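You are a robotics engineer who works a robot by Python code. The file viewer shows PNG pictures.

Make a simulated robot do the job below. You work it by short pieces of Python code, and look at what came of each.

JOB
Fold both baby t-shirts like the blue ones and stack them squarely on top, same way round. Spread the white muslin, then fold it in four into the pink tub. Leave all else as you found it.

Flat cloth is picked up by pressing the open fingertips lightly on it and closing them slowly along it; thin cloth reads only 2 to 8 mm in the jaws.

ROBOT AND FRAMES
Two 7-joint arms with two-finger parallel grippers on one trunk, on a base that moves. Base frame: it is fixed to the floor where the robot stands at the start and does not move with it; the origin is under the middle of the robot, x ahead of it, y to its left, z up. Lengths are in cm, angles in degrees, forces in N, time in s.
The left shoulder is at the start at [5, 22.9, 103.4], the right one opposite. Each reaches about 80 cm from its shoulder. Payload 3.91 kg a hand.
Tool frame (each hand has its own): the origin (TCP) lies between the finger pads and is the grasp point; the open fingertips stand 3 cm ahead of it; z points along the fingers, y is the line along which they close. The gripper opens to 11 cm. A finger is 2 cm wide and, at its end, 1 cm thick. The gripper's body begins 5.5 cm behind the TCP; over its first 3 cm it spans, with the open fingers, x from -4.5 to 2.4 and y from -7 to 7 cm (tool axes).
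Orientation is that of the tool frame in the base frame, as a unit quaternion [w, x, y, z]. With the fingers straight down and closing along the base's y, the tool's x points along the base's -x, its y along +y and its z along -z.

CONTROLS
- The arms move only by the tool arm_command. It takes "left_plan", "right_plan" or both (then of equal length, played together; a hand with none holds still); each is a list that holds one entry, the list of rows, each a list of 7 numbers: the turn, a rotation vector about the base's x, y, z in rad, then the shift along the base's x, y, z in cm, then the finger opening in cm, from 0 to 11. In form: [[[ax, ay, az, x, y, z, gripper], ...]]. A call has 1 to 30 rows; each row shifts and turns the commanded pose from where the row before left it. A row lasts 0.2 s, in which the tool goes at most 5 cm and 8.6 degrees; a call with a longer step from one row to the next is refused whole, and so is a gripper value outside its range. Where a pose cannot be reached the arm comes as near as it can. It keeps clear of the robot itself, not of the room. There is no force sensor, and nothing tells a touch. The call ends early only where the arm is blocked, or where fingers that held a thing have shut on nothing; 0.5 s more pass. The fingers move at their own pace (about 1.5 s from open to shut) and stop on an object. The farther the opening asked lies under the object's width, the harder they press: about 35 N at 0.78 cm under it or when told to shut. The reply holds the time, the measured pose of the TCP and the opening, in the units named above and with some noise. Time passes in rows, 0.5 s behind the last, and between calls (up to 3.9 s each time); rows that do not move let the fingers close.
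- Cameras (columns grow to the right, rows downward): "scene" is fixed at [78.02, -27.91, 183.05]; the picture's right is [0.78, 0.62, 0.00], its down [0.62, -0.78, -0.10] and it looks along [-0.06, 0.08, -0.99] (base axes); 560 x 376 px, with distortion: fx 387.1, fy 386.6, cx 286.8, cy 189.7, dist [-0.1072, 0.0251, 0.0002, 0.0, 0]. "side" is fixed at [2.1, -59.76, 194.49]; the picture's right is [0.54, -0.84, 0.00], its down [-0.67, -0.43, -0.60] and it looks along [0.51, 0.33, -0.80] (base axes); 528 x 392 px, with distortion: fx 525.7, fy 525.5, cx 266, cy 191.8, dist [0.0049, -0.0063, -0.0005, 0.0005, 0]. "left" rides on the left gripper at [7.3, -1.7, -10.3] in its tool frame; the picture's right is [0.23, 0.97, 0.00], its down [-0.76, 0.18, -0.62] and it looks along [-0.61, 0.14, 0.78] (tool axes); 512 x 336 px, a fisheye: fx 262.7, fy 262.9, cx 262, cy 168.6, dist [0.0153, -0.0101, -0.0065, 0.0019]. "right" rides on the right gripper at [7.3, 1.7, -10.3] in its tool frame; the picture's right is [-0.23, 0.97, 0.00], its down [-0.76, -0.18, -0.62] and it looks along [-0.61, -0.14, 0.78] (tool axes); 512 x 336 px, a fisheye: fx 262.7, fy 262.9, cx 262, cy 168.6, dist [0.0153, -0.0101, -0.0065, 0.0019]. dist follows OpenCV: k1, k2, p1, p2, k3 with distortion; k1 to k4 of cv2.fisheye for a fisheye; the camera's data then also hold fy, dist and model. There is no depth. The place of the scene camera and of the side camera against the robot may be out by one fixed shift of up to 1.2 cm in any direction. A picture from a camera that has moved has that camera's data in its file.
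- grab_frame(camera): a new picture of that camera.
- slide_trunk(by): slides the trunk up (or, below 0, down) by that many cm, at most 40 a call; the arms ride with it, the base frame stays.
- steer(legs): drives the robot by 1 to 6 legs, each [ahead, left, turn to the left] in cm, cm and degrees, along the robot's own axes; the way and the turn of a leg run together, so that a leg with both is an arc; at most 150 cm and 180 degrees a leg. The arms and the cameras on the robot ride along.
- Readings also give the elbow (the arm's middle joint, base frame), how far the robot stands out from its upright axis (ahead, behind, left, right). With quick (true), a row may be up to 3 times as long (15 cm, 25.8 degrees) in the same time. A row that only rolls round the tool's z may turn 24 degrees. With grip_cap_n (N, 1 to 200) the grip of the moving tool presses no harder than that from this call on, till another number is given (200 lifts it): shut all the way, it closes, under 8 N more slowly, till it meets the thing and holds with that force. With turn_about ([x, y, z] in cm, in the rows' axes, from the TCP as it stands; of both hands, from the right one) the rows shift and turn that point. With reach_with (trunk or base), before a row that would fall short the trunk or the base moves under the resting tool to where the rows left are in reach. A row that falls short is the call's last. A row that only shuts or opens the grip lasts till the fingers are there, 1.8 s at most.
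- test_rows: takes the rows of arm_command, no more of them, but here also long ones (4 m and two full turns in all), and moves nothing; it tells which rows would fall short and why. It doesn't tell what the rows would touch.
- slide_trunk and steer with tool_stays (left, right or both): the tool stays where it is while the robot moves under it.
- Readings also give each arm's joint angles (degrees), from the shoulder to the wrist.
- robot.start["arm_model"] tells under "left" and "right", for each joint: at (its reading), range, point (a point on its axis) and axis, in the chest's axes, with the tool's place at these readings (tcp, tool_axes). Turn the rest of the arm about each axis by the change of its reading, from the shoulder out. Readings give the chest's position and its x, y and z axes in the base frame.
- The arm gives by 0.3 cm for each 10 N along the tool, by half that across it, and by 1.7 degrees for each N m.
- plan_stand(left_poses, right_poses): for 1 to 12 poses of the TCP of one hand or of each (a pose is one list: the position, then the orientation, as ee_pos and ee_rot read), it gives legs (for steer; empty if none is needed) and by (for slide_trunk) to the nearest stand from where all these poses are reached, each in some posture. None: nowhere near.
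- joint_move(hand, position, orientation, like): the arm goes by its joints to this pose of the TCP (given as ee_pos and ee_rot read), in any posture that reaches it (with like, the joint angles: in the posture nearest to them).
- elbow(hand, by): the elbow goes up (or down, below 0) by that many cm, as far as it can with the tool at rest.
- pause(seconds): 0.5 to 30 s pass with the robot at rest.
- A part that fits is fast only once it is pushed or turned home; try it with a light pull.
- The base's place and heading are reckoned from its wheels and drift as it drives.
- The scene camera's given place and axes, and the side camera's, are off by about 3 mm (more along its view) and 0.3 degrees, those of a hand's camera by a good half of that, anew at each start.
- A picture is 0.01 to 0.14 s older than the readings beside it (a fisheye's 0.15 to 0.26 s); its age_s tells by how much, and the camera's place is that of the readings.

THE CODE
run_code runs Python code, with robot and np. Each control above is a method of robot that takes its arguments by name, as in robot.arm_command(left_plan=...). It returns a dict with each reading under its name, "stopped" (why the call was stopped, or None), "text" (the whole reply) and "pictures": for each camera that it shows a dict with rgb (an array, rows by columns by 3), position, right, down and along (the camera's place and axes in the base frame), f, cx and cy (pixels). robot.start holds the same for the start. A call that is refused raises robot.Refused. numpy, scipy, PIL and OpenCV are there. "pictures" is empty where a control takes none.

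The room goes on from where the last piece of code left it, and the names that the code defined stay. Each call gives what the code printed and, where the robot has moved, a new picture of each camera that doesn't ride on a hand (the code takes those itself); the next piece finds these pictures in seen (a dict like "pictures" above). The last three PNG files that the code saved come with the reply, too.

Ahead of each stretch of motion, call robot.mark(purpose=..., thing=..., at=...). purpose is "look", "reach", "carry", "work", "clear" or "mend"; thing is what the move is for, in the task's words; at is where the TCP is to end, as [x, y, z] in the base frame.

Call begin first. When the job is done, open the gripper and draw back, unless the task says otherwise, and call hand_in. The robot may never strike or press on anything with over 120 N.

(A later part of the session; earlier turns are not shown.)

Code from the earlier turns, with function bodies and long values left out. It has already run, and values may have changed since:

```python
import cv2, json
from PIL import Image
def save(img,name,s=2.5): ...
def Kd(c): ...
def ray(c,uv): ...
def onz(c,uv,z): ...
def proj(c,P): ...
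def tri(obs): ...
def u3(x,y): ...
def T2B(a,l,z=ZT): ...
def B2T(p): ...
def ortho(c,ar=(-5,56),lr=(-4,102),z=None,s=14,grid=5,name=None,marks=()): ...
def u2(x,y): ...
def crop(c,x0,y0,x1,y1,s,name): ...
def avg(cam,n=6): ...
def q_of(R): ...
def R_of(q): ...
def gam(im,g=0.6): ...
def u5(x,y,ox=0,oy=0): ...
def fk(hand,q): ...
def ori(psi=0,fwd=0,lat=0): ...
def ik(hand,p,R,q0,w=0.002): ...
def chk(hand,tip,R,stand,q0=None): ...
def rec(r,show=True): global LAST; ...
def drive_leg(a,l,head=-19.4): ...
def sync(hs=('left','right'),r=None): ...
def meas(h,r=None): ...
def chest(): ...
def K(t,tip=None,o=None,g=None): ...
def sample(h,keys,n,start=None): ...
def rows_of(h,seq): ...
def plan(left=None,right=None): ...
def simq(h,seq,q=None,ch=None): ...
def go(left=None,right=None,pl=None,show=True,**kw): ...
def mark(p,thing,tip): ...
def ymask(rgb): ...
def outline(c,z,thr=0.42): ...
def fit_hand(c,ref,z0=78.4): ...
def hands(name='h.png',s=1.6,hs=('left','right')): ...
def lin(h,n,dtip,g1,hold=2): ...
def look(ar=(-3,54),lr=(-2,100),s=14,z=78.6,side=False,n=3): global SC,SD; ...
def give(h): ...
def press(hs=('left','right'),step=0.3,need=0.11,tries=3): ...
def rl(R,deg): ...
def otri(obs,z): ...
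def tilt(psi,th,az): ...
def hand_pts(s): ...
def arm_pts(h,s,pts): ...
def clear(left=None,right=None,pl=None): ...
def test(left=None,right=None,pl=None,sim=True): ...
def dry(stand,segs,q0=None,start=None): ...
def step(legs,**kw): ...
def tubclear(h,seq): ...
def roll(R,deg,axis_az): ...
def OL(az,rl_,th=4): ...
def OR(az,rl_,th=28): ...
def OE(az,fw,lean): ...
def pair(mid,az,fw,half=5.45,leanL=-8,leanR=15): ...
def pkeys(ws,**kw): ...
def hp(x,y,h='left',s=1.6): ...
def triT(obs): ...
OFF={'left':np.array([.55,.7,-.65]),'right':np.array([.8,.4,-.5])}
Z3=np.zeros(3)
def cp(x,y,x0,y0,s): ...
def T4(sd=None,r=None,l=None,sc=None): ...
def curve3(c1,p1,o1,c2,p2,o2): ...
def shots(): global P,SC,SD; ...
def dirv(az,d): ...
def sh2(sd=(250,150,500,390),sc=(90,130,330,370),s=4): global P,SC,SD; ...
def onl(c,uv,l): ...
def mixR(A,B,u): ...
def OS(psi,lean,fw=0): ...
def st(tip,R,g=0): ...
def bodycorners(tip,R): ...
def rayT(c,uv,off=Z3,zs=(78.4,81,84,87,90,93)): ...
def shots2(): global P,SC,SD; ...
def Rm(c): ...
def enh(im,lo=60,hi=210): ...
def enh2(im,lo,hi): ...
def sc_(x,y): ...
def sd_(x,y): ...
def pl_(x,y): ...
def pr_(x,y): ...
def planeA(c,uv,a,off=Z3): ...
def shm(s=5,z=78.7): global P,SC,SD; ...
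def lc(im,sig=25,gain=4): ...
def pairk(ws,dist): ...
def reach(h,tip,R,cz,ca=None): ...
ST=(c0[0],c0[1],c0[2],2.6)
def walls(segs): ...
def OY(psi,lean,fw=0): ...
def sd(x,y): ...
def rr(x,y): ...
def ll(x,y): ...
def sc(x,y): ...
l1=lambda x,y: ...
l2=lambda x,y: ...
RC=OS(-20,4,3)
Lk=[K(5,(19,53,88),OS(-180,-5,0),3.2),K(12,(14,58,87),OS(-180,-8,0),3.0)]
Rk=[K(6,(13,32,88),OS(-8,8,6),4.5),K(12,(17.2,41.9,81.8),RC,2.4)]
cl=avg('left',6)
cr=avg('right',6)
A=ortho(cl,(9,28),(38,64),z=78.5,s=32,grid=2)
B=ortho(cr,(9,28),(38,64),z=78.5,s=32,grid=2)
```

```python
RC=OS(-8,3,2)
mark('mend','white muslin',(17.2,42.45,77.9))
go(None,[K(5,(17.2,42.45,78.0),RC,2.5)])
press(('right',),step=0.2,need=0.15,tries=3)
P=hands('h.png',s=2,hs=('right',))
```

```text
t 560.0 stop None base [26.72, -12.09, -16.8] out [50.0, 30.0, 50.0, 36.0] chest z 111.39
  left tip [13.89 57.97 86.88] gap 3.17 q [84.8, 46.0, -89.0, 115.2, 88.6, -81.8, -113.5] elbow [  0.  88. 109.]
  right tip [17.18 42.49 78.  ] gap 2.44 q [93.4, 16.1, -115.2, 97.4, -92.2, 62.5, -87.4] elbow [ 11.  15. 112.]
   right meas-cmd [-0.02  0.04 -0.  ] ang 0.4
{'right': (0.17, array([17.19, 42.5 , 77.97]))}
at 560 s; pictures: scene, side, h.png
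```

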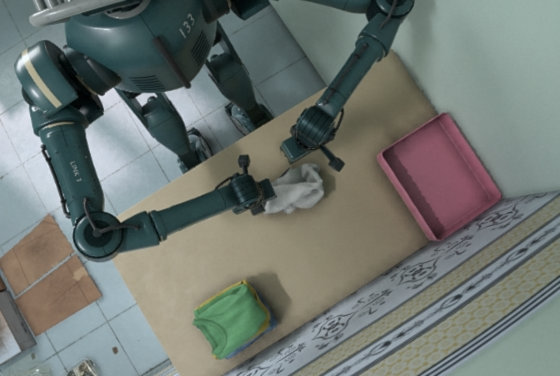

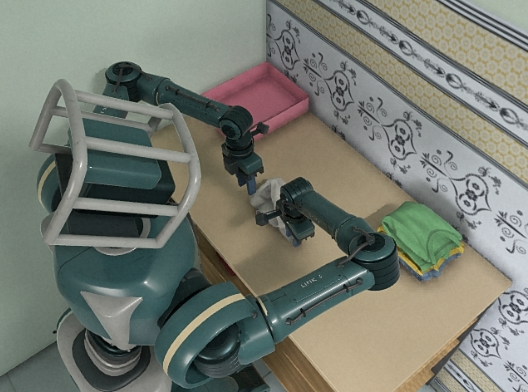

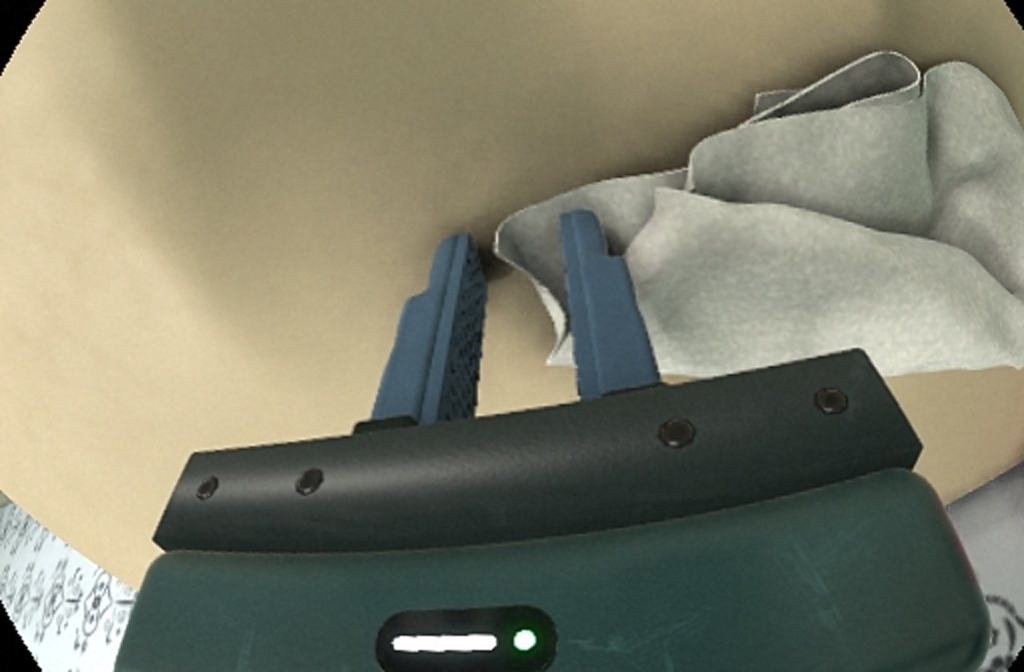

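```python
go(pl={'right':lin('right',5,(0.05,0.7,0),0.0,3)},show=False)
mark('mend','white muslin',(16,35,95))
Rk=[K(2,(17.2,43,79.2),RC,0),K(7,(16.5,39,87),OS(-6,6,2),0),K(13,(16,35,95),OS(-4,8,0),0)]
test(None,Rk)
go(None,Rk)
shm()
```

```text
right rows 13 max step 2.05 max turn 0.7
  ik err 0.0 end q [ 110.   37. -104.  111.  -74.   75. -103.] elbow l range 4 15 end elbow [  6.   4. 120.]
every row is in reach
clear: arms 4.6 (row 2), left wall 4.4, back wall 27.6, lowest body z 86.4
t 565.0 stop None base [26.72, -12.09, -16.8] out [50.0, 30.0, 50.0, 46.0] chest z 111.37
  left tip [13.89 58.01 86.91] gap 3.17 q [84.8, 46.0, -89.0, 115.2, 88.7, -81.9, -113.6] elbow [  0.  88. 109.]
  right tip [16.02 34.95 95.04] gap 0.15 q [109.9, 37.7, -103.3, 111.4, -74.1, 75.6, -102.2] elbow [  5.   4. 120.]
   right meas-cmd [ 0.02 -0.05  0.04] ang 0.5
at 565 s; pictures: scene, side, h.png, b.png, c.png
```

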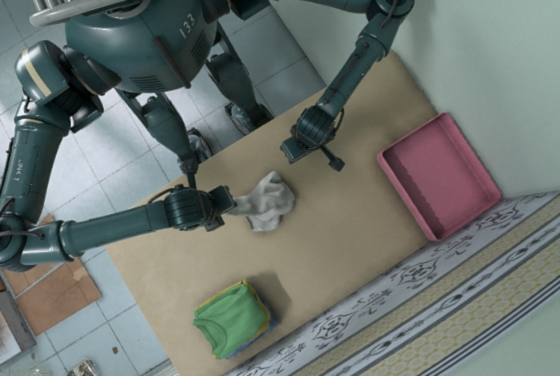

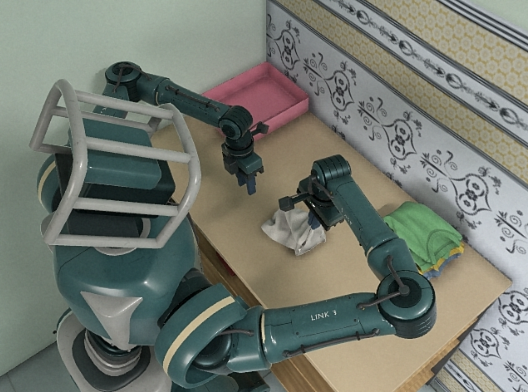

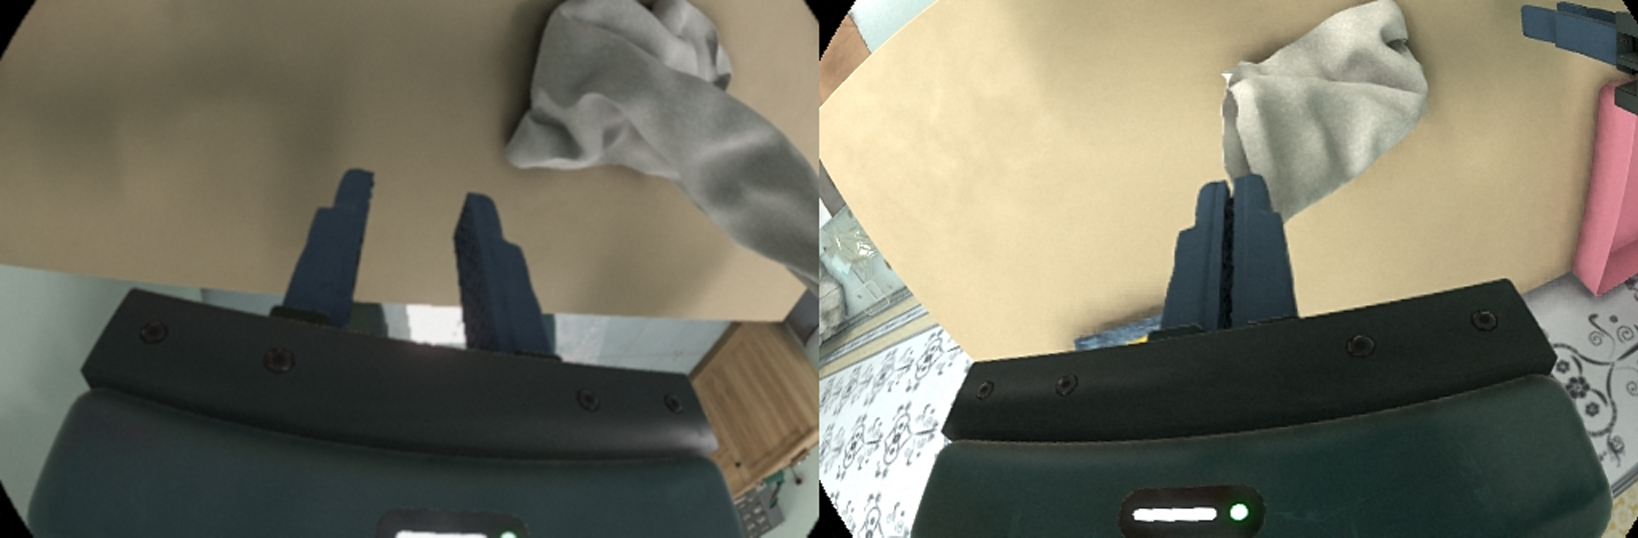

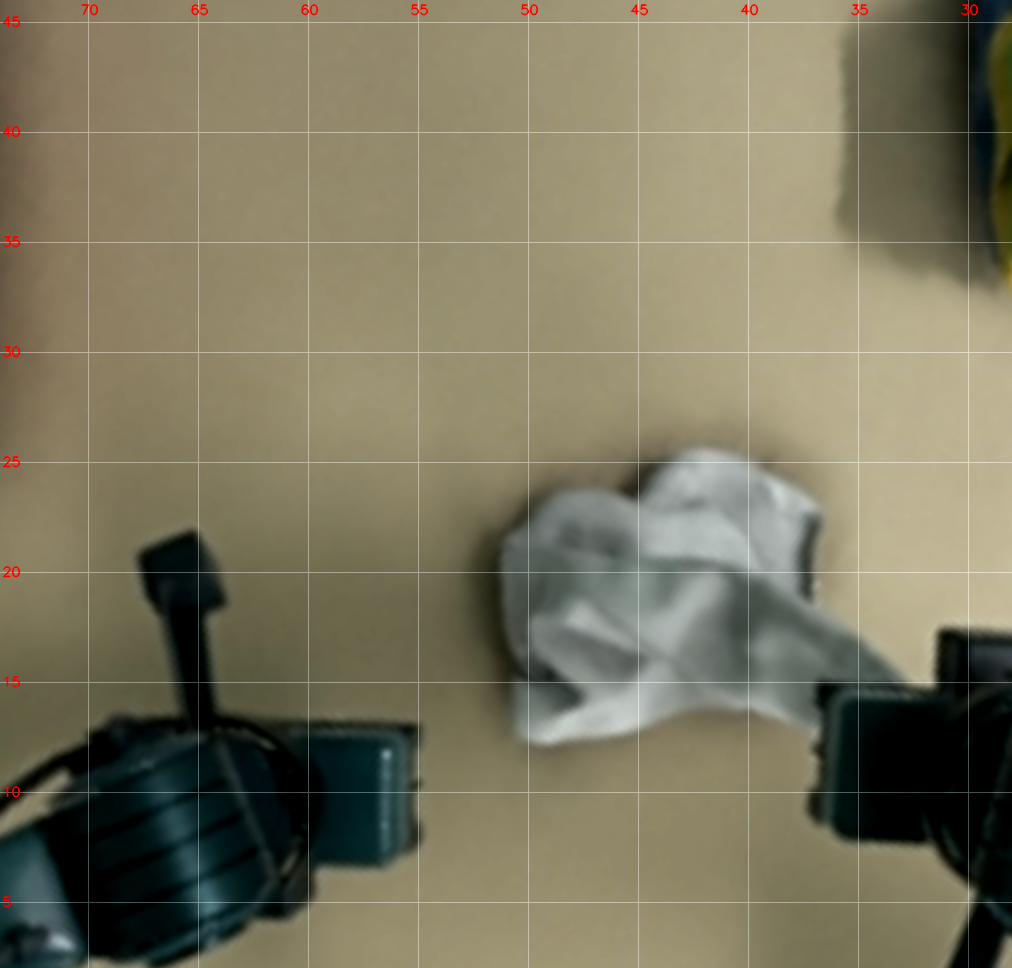

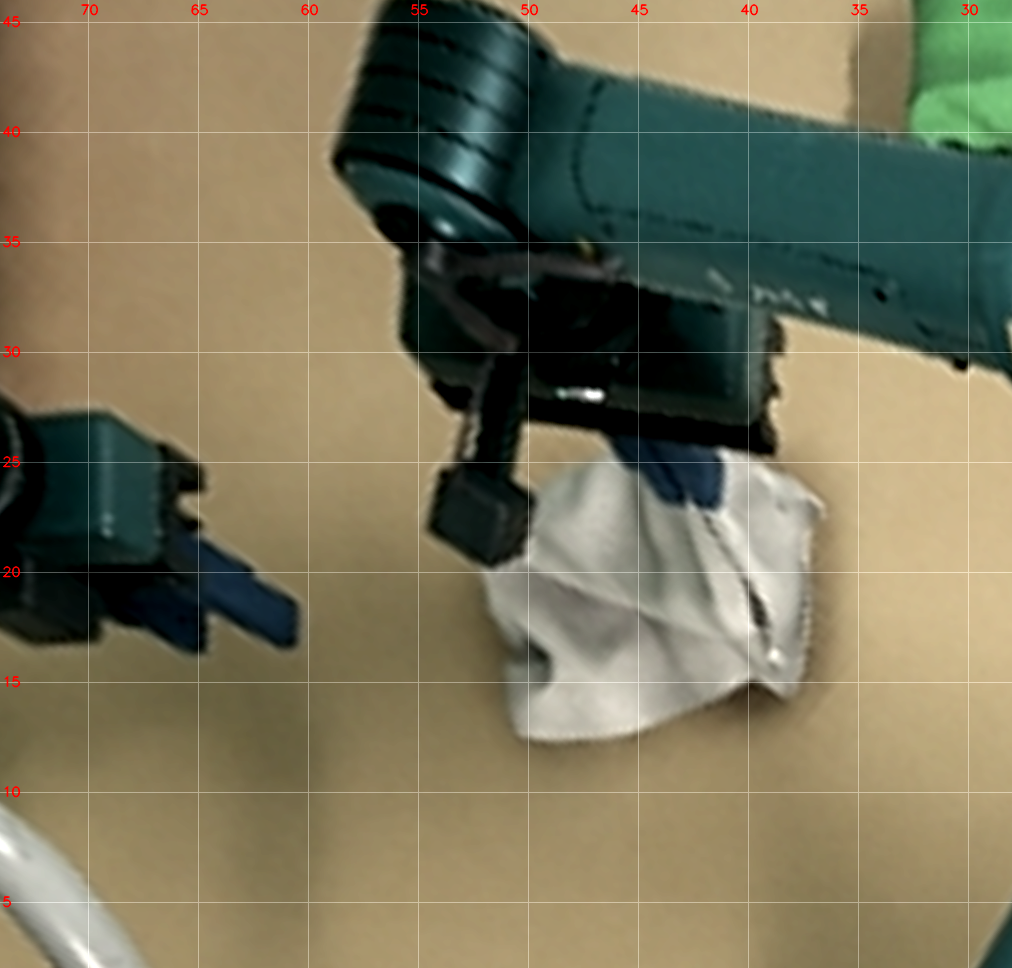

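```python
Rk=[K(7,(18,38,107),OY(-10,12,14),0),K(14,(20,41,119),OY(-45,18,26),0),K(22,(20,41,120.5),OY(-100,18,28),0)]
test(None,Rk)
dry(ST,[(None,Rk),(None,[K(12,(20,41,120.5),OY(-180,18,28),0)])]);
```

```text
right rows 22 max step 2.21 max turn 6.8
  ik err 0.0 end q [138.  30. -98.  98. -66.  75. -12.] elbow l range 4 7 end elbow [ -0.   7. 132.]
every row is in reach
clear: arms 13.2 (row 0), left wall 4.4, back wall 27.6, lowest body z 94.5
seg: arms 13.2(row 0) lwall 4.4 bwall 27.6 | left err 0.00 q [85, 46, -89, 115, 89, -82, -114] | right err 0.00 q [138, 30, -98, 98, -66, 74, -12]
seg: arms 17.0(row 6) lwall 4.4 bwall 27.6 | left err 0.00 q [85, 46, -89, 115, 89, -82, -114] | right err 0.00 q [146, 29, -109, 98, -59, 68, 64]
at 565 s; pictures: scene, side
```

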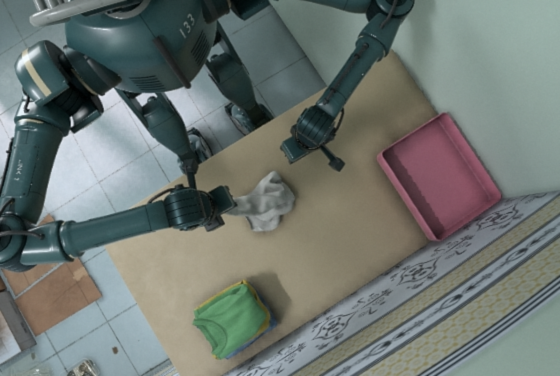

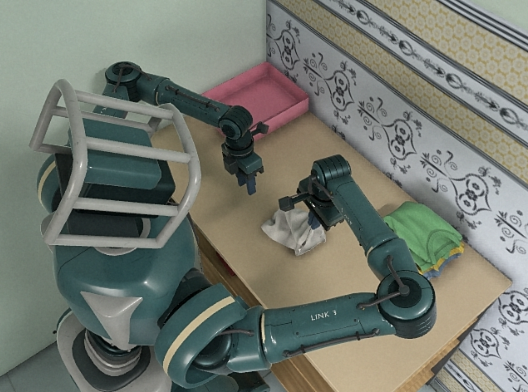

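```python
mark('mend','white muslin',(20,41,119.5))
Rk=[K(7,(18,38,107),OY(-10,12,14),0),K(15,(20,41,119.5),OY(-40,18,26),0)]
go(None,Rk)
SD=avg('side',6); SC=avg('scene',6); P=hands('h.png')
crop(SD,230,90,390,290,5,'a.png');
```

```text
t 568.7 stop None base [26.72, -12.09, -16.8] out [50.0, 30.0, 50.0, 43.0] chest z 111.41
  left tip [13.89 58.01 86.91] gap 3.17 q [84.8, 46.0, -89.0, 115.2, 88.7, -81.8, -113.6] elbow [  0.  88. 109.]
  right tip [ 20.    41.06 119.48] gap 0.15 q [132.2, 30.6, -91.8, 97.9, -69.4, 78.8, -70.1] elbow [  2.   7. 130.]
   right meas-cmd [-0.    0.06 -0.02] ang 0.3
at 569 s; pictures: scene, side, h.png, a.png
```

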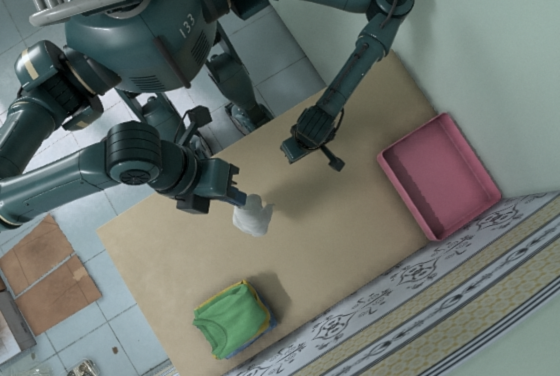

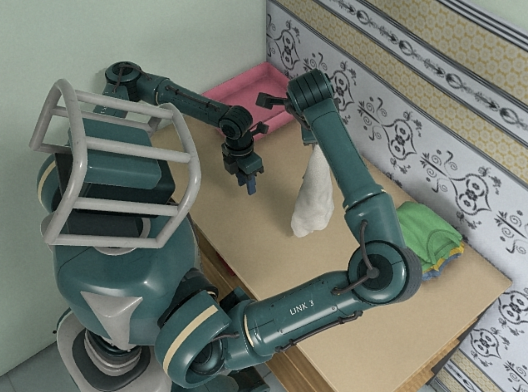

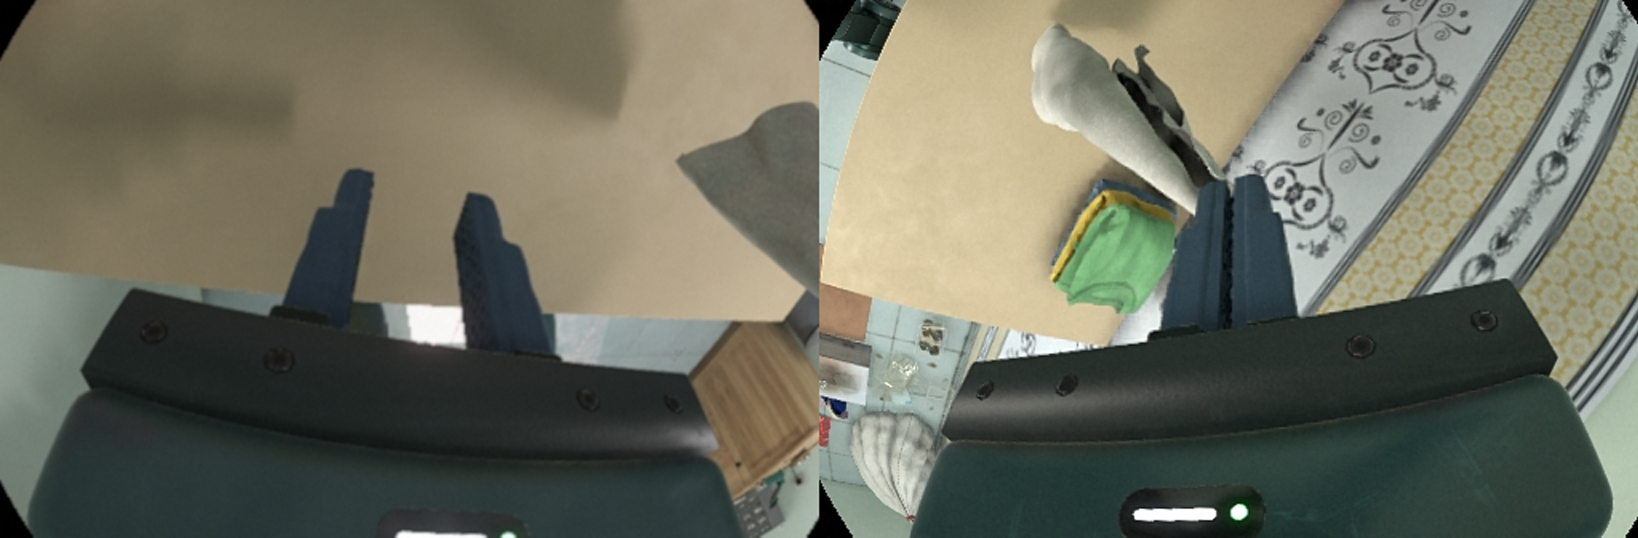

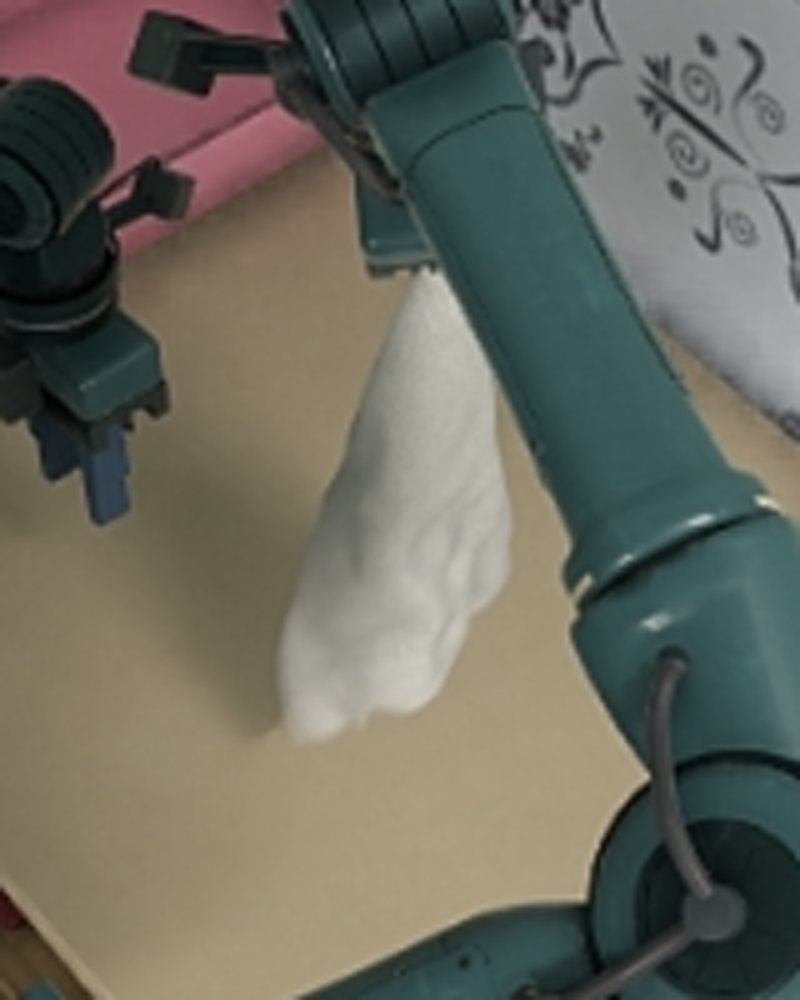

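```python
cr=avg('right',6); cl=avg('left',4)
Image.fromarray(enh(cv2.resize(cr['rgb'][5:140,120:270],None,fx=7,fy=7,interpolation=cv2.INTER_LANCZOS4),20,220)).save('a.png')
Image.fromarray(enh(cv2.resize(SC['rgb'][175:250,215:295],None,fx=11,fy=11,interpolation=cv2.INTER_LANCZOS4),40,200)).save('b.png')
print(B2T(cr['position']).round(1), B2T(SC['position']).round(1), B2T(SD['position']).round(1))
```

```text
[  9.9  42.6 130.5] [ 27.8  44.6 183. ] [-33.3 -10.6 194.5]
at 573 s; pictures: a.png, b.png
```

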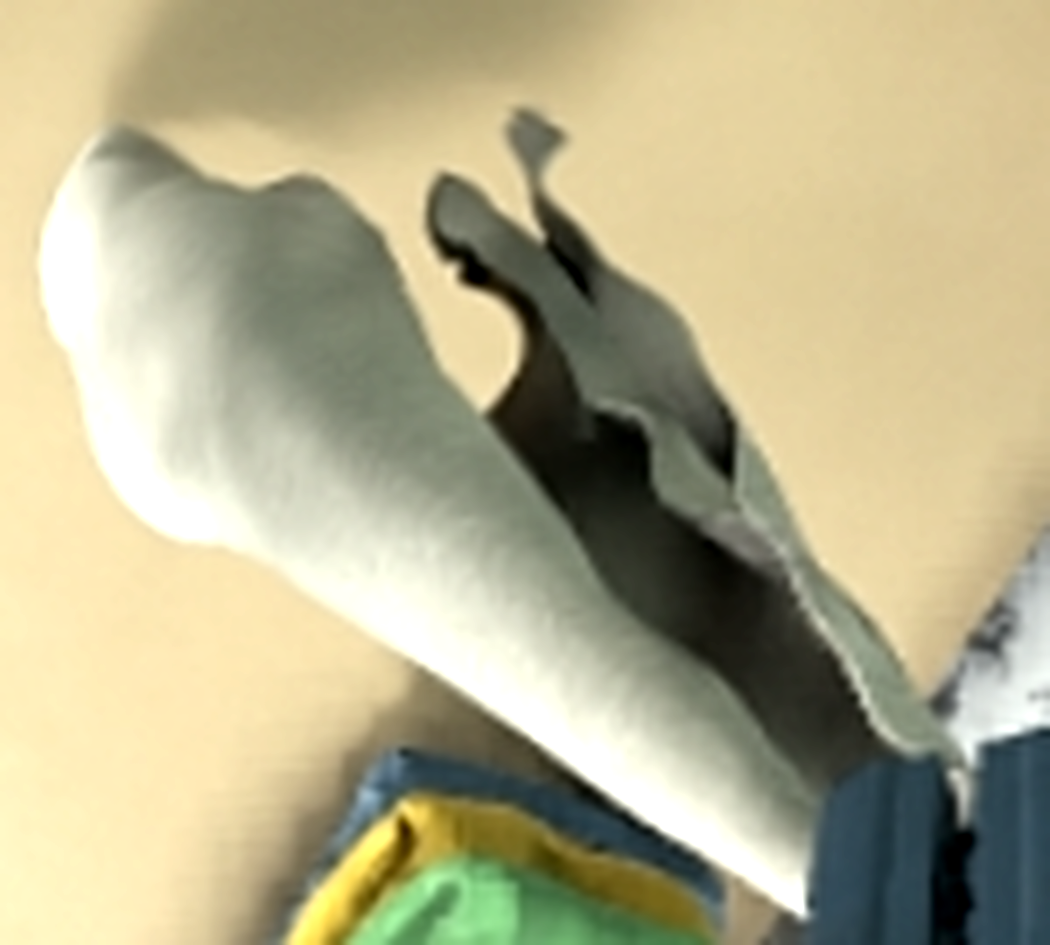

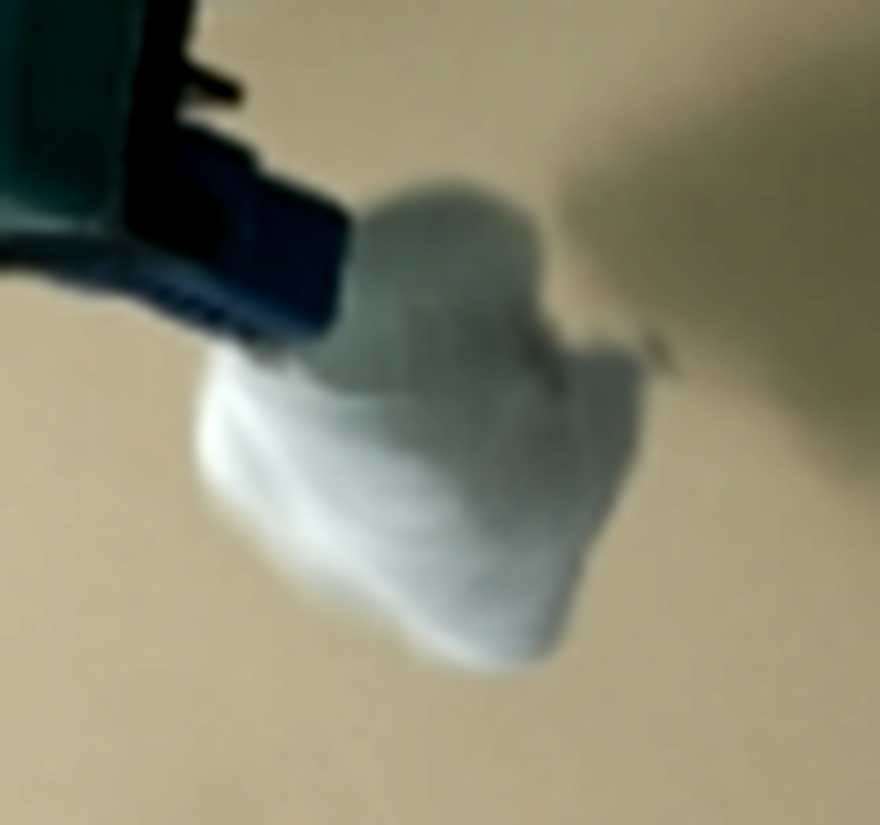

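```python
r_=lambda x,y:(cr,(120+x/7-.5,5+y/7-.5),OFF['right'])
s_=lambda x,y:(SC,(215+x/11-.5,175+y/11-.5),Z3)
G0=meas('right')[0]-OFF['right']
for nm,o in [('flag',[r_(522,112),s_(652,335)]),('flag2',[r_(565,137),s_(678,372)]),('lobe2',[r_(445,178),s_(590,345)]),('low',[r_(120,130),(cl,(680/1.6,160/1.6),OFF['left'])])]:
    p,e=triT(o); print(nm,p,e,'dist',np.linalg.norm(p-G0).round(1))
print(G0)
P=hands('h.png')
```

```text
flag [21.3 45.4 93.8] [0.2, 0.2] dist 26.7
flag2 [22.2 45.4 94.1] [0.2, 0.2] dist 26.5
lobe2 [20.8 43.8 93.3] [0.17, 0.17] dist 26.9
low [16.1 40.9 82.2] [0.03, 0.03] dist 37.9
[ 19.19708055  40.6600545  119.98086826]
at 574 s; pictures: h.png
```

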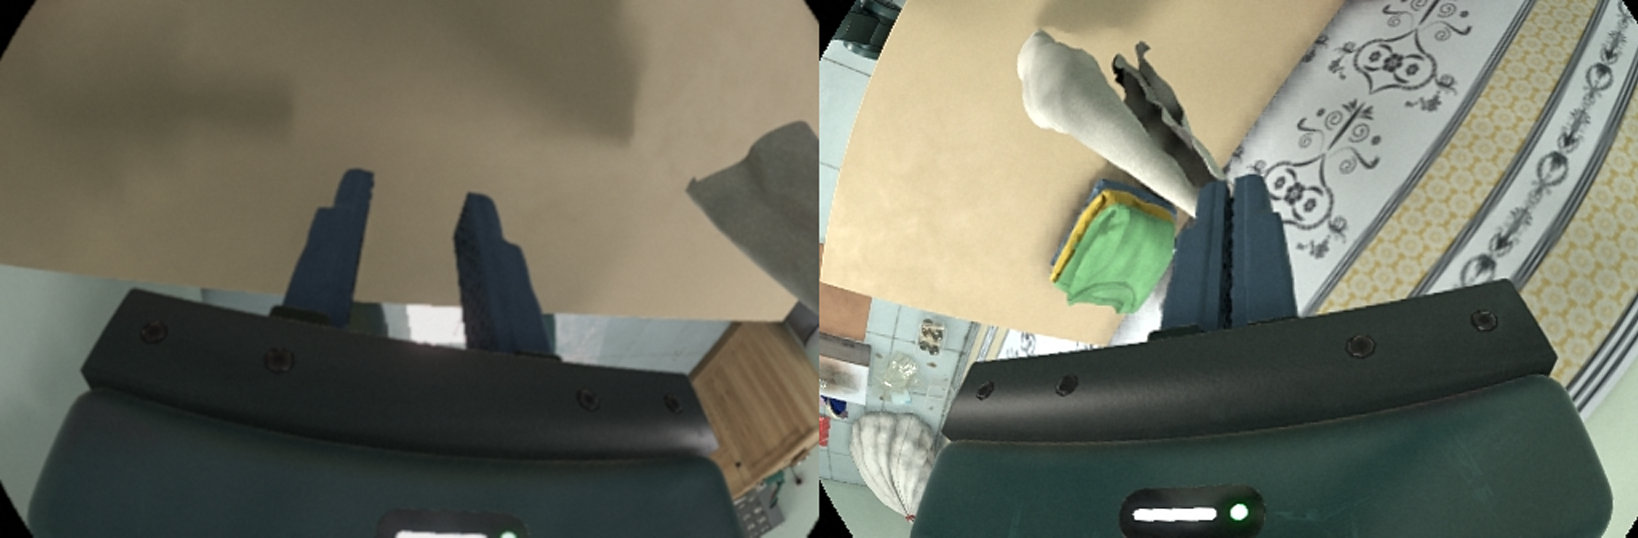

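```python
RP=OS(-180,-12,48)
Lk=[K(6,(14,54,93),OS(-180,-10,24),3.0),K(12,(16.5,48.5,98.0),RP,2.6)]
test(Lk,None)
```

```text
left rows 12 max step 1.3 max turn 4.0
  ik err 0.0 end q [ 92.  31. -90. 137.  43. -92. -72.] elbow l range 81 88 end elbow [  5.  81. 113.]
every row is in reach
clear: arms 13.4 (row 11), left wall 4.0, back wall 28.6, lowest body z 95.3
at 574 s; pictures: scene, side
```

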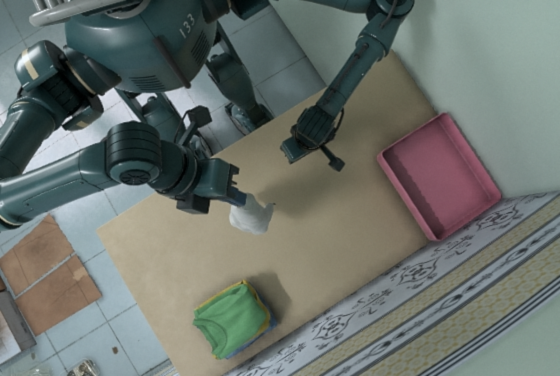

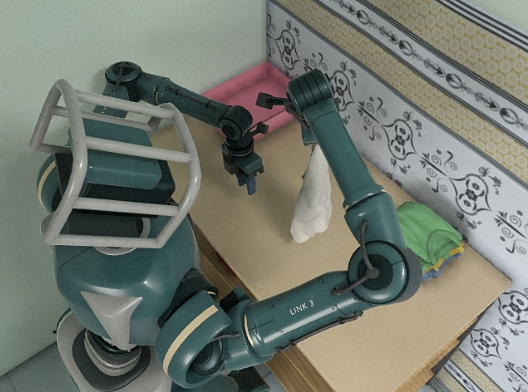

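```python
mark('mend','white muslin',(16.5,48.5,98.0))
go(Lk,None)
def look3():
    global cl,cr,SC,SD
    cl=avg('left',1); cr=avg('right',1); SC=avg('scene',1); SD=avg('side',1)
    save(np.hstack([cl['rgb'],cr['rgb']]),'h.png',1.6)
look3()
```

```text
t 576.5 stop None base [26.72, -12.1, -16.8] out [47.0, 30.0, 42.0, 43.0] chest z 111.4
  left tip [16.43 48.45 97.89] gap 2.57 q [93.0, 30.6, -90.3, 136.9, 43.8, -91.6, -71.3] elbow [  5.  81. 113.]
  right tip [ 20.01  41.01 119.45] gap 0.15 q [132.2, 30.6, -91.8, 97.9, -69.4, 78.8, -70.2] elbow [  2.   7. 130.]
   left meas-cmd [-0.07 -0.05 -0.11] ang 0.3
at 577 s; pictures: scene, side, h.png
```

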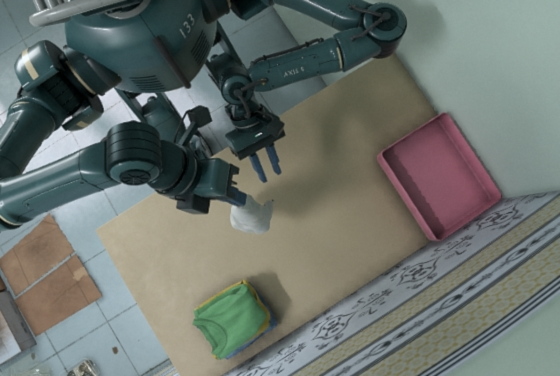

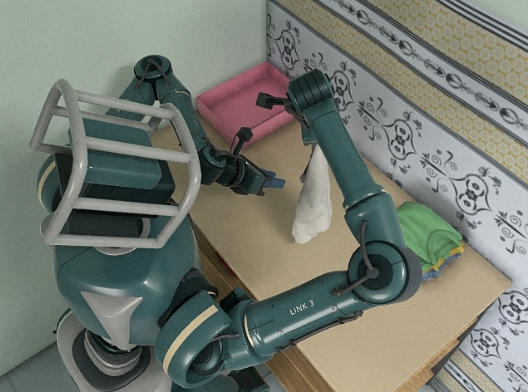

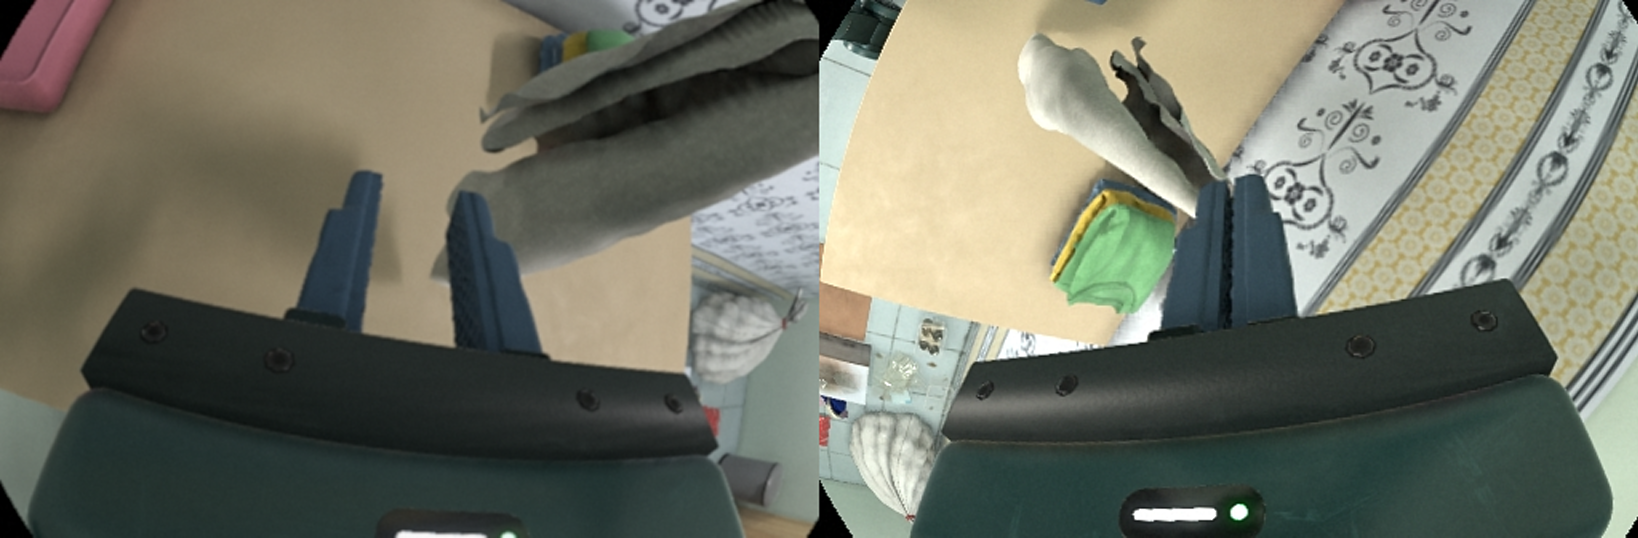

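```python
cl=avg('left',3); cr=avg('right',3); SC=avg('scene',3)
Image.fromarray(enh(cv2.resize(cl['rgb'][0:180,265:512],None,fx=6,fy=6,interpolation=cv2.INTER_LANCZOS4),10,150)).save('a.png')
Image.fromarray(enh(cv2.resize(cr['rgb'][5:140,120:270],None,fx=7,fy=7,interpolation=cv2.INTER_LANCZOS4),10,190)).save('b.png')
Image.fromarray(enh(cv2.resize(SC['rgb'][165:240,215:295],None,fx=11,fy=11,interpolation=cv2.INTER_LANCZOS4),40,200)).save('c.png')
```

```text
at 578 s; pictures: a.png, b.png, c.png
```

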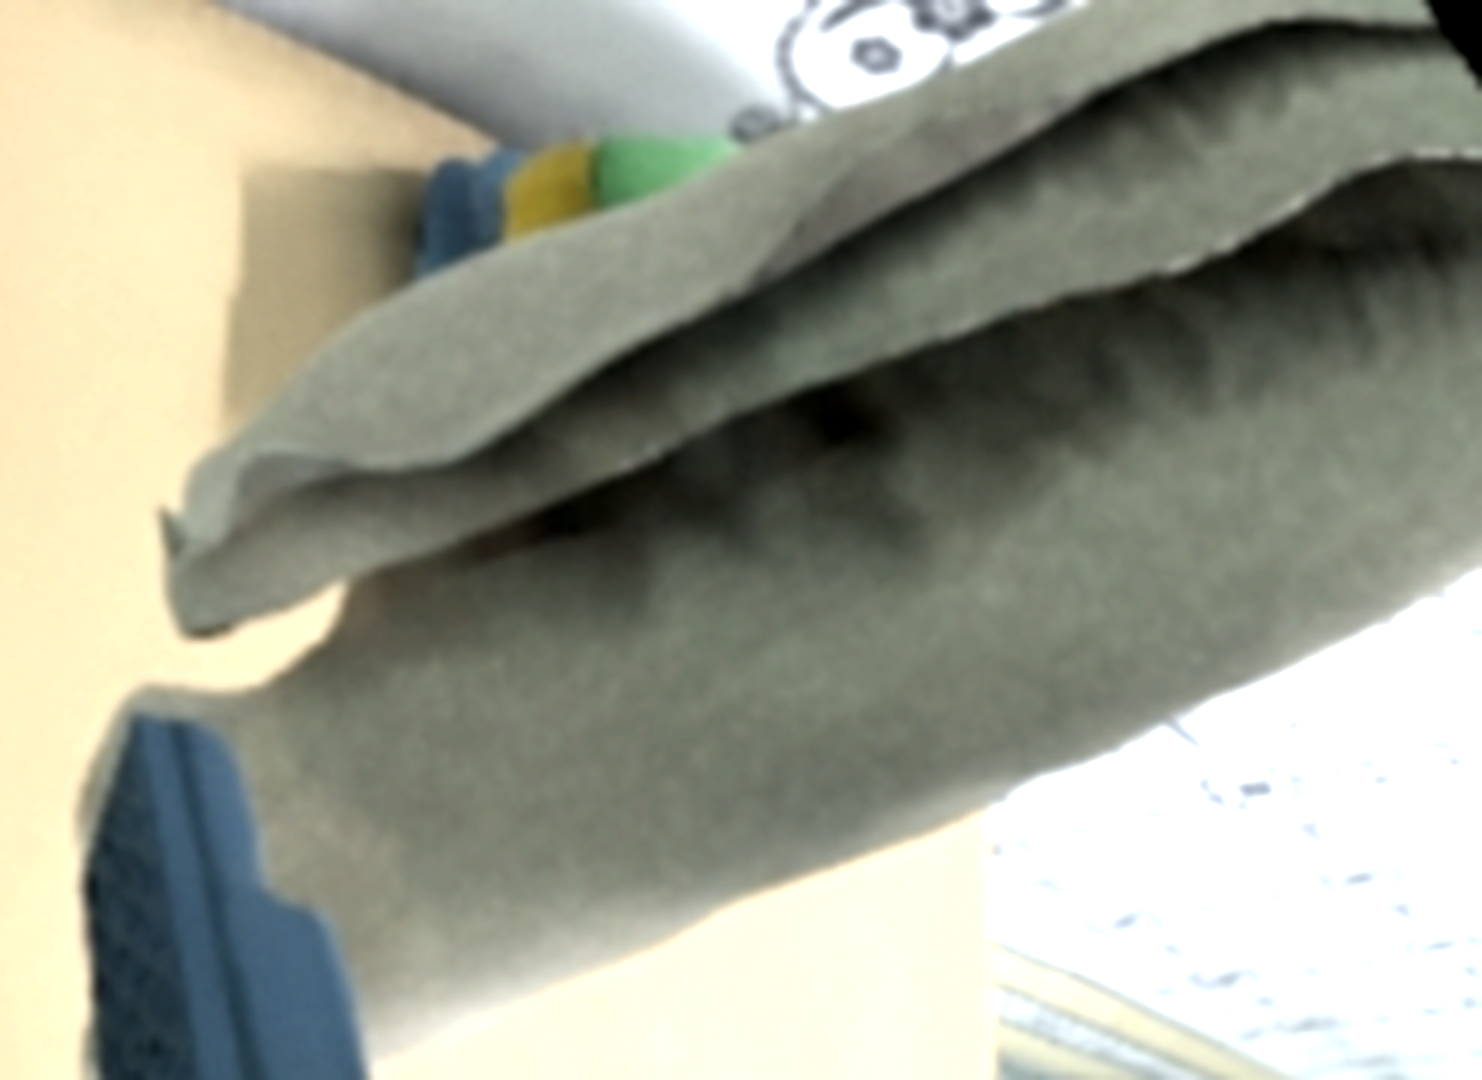

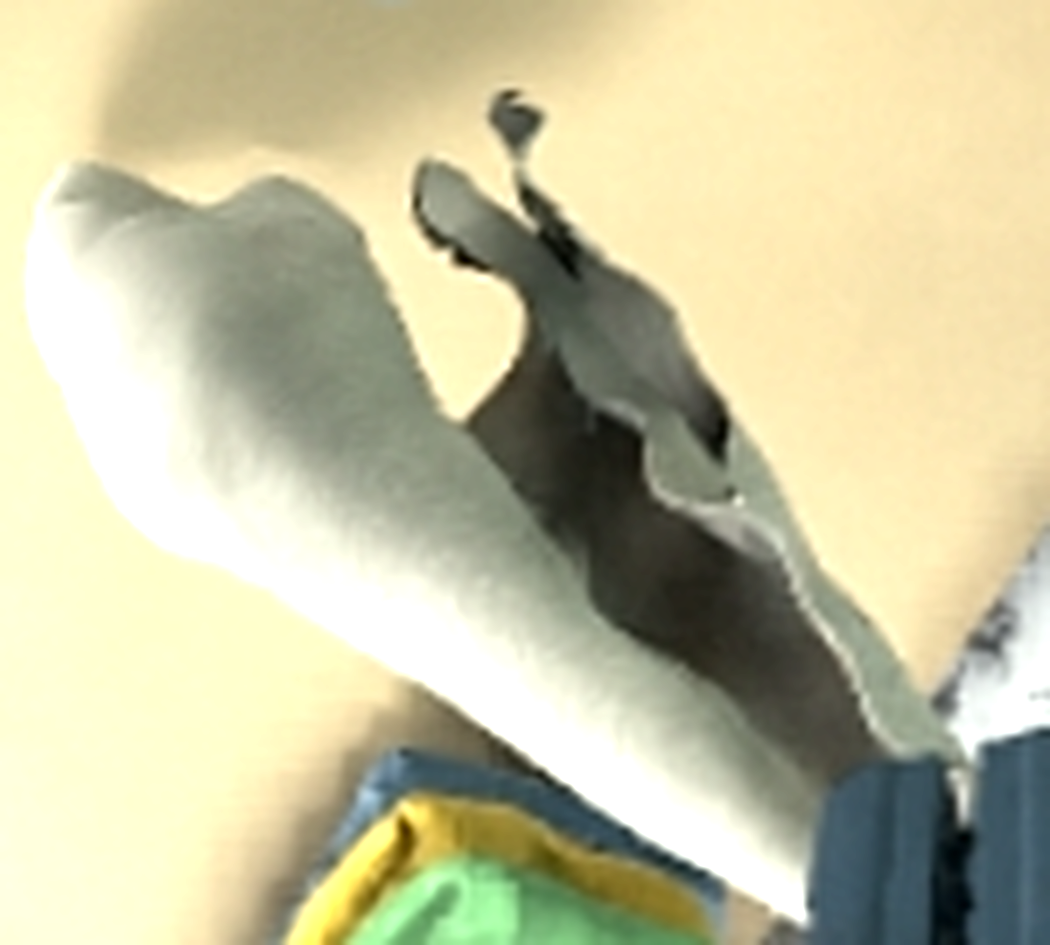

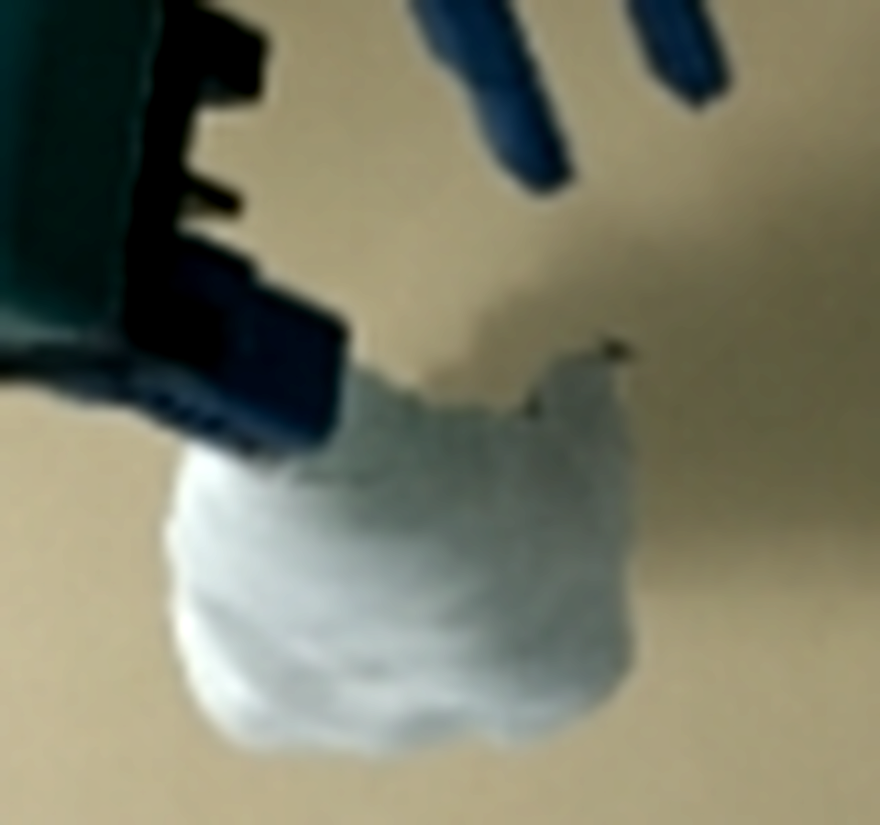

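```python
robot.pause(seconds=4)
cl=avg('left',3); cr=avg('right',3); SC=avg('scene',3)
Image.fromarray(enh(cv2.resize(cl['rgb'][30:130,280:400],None,fx=10,fy=10,interpolation=cv2.INTER_LANCZOS4),10,150)).save('a.png')
Image.fromarray(enh(cv2.resize(cr['rgb'][5:95,160:250],None,fx=11,fy=11,interpolation=cv2.INTER_LANCZOS4),10,190)).save('b.png')
Image.fromarray(enh(cv2.resize(SC['rgb'][165:240,215:295],None,fx=11,fy=11,interpolation=cv2.INTER_LANCZOS4),40,200)).save('c.png')
```

```text
at 582 s; pictures: scene, side, a.png, b.png, c.png
```

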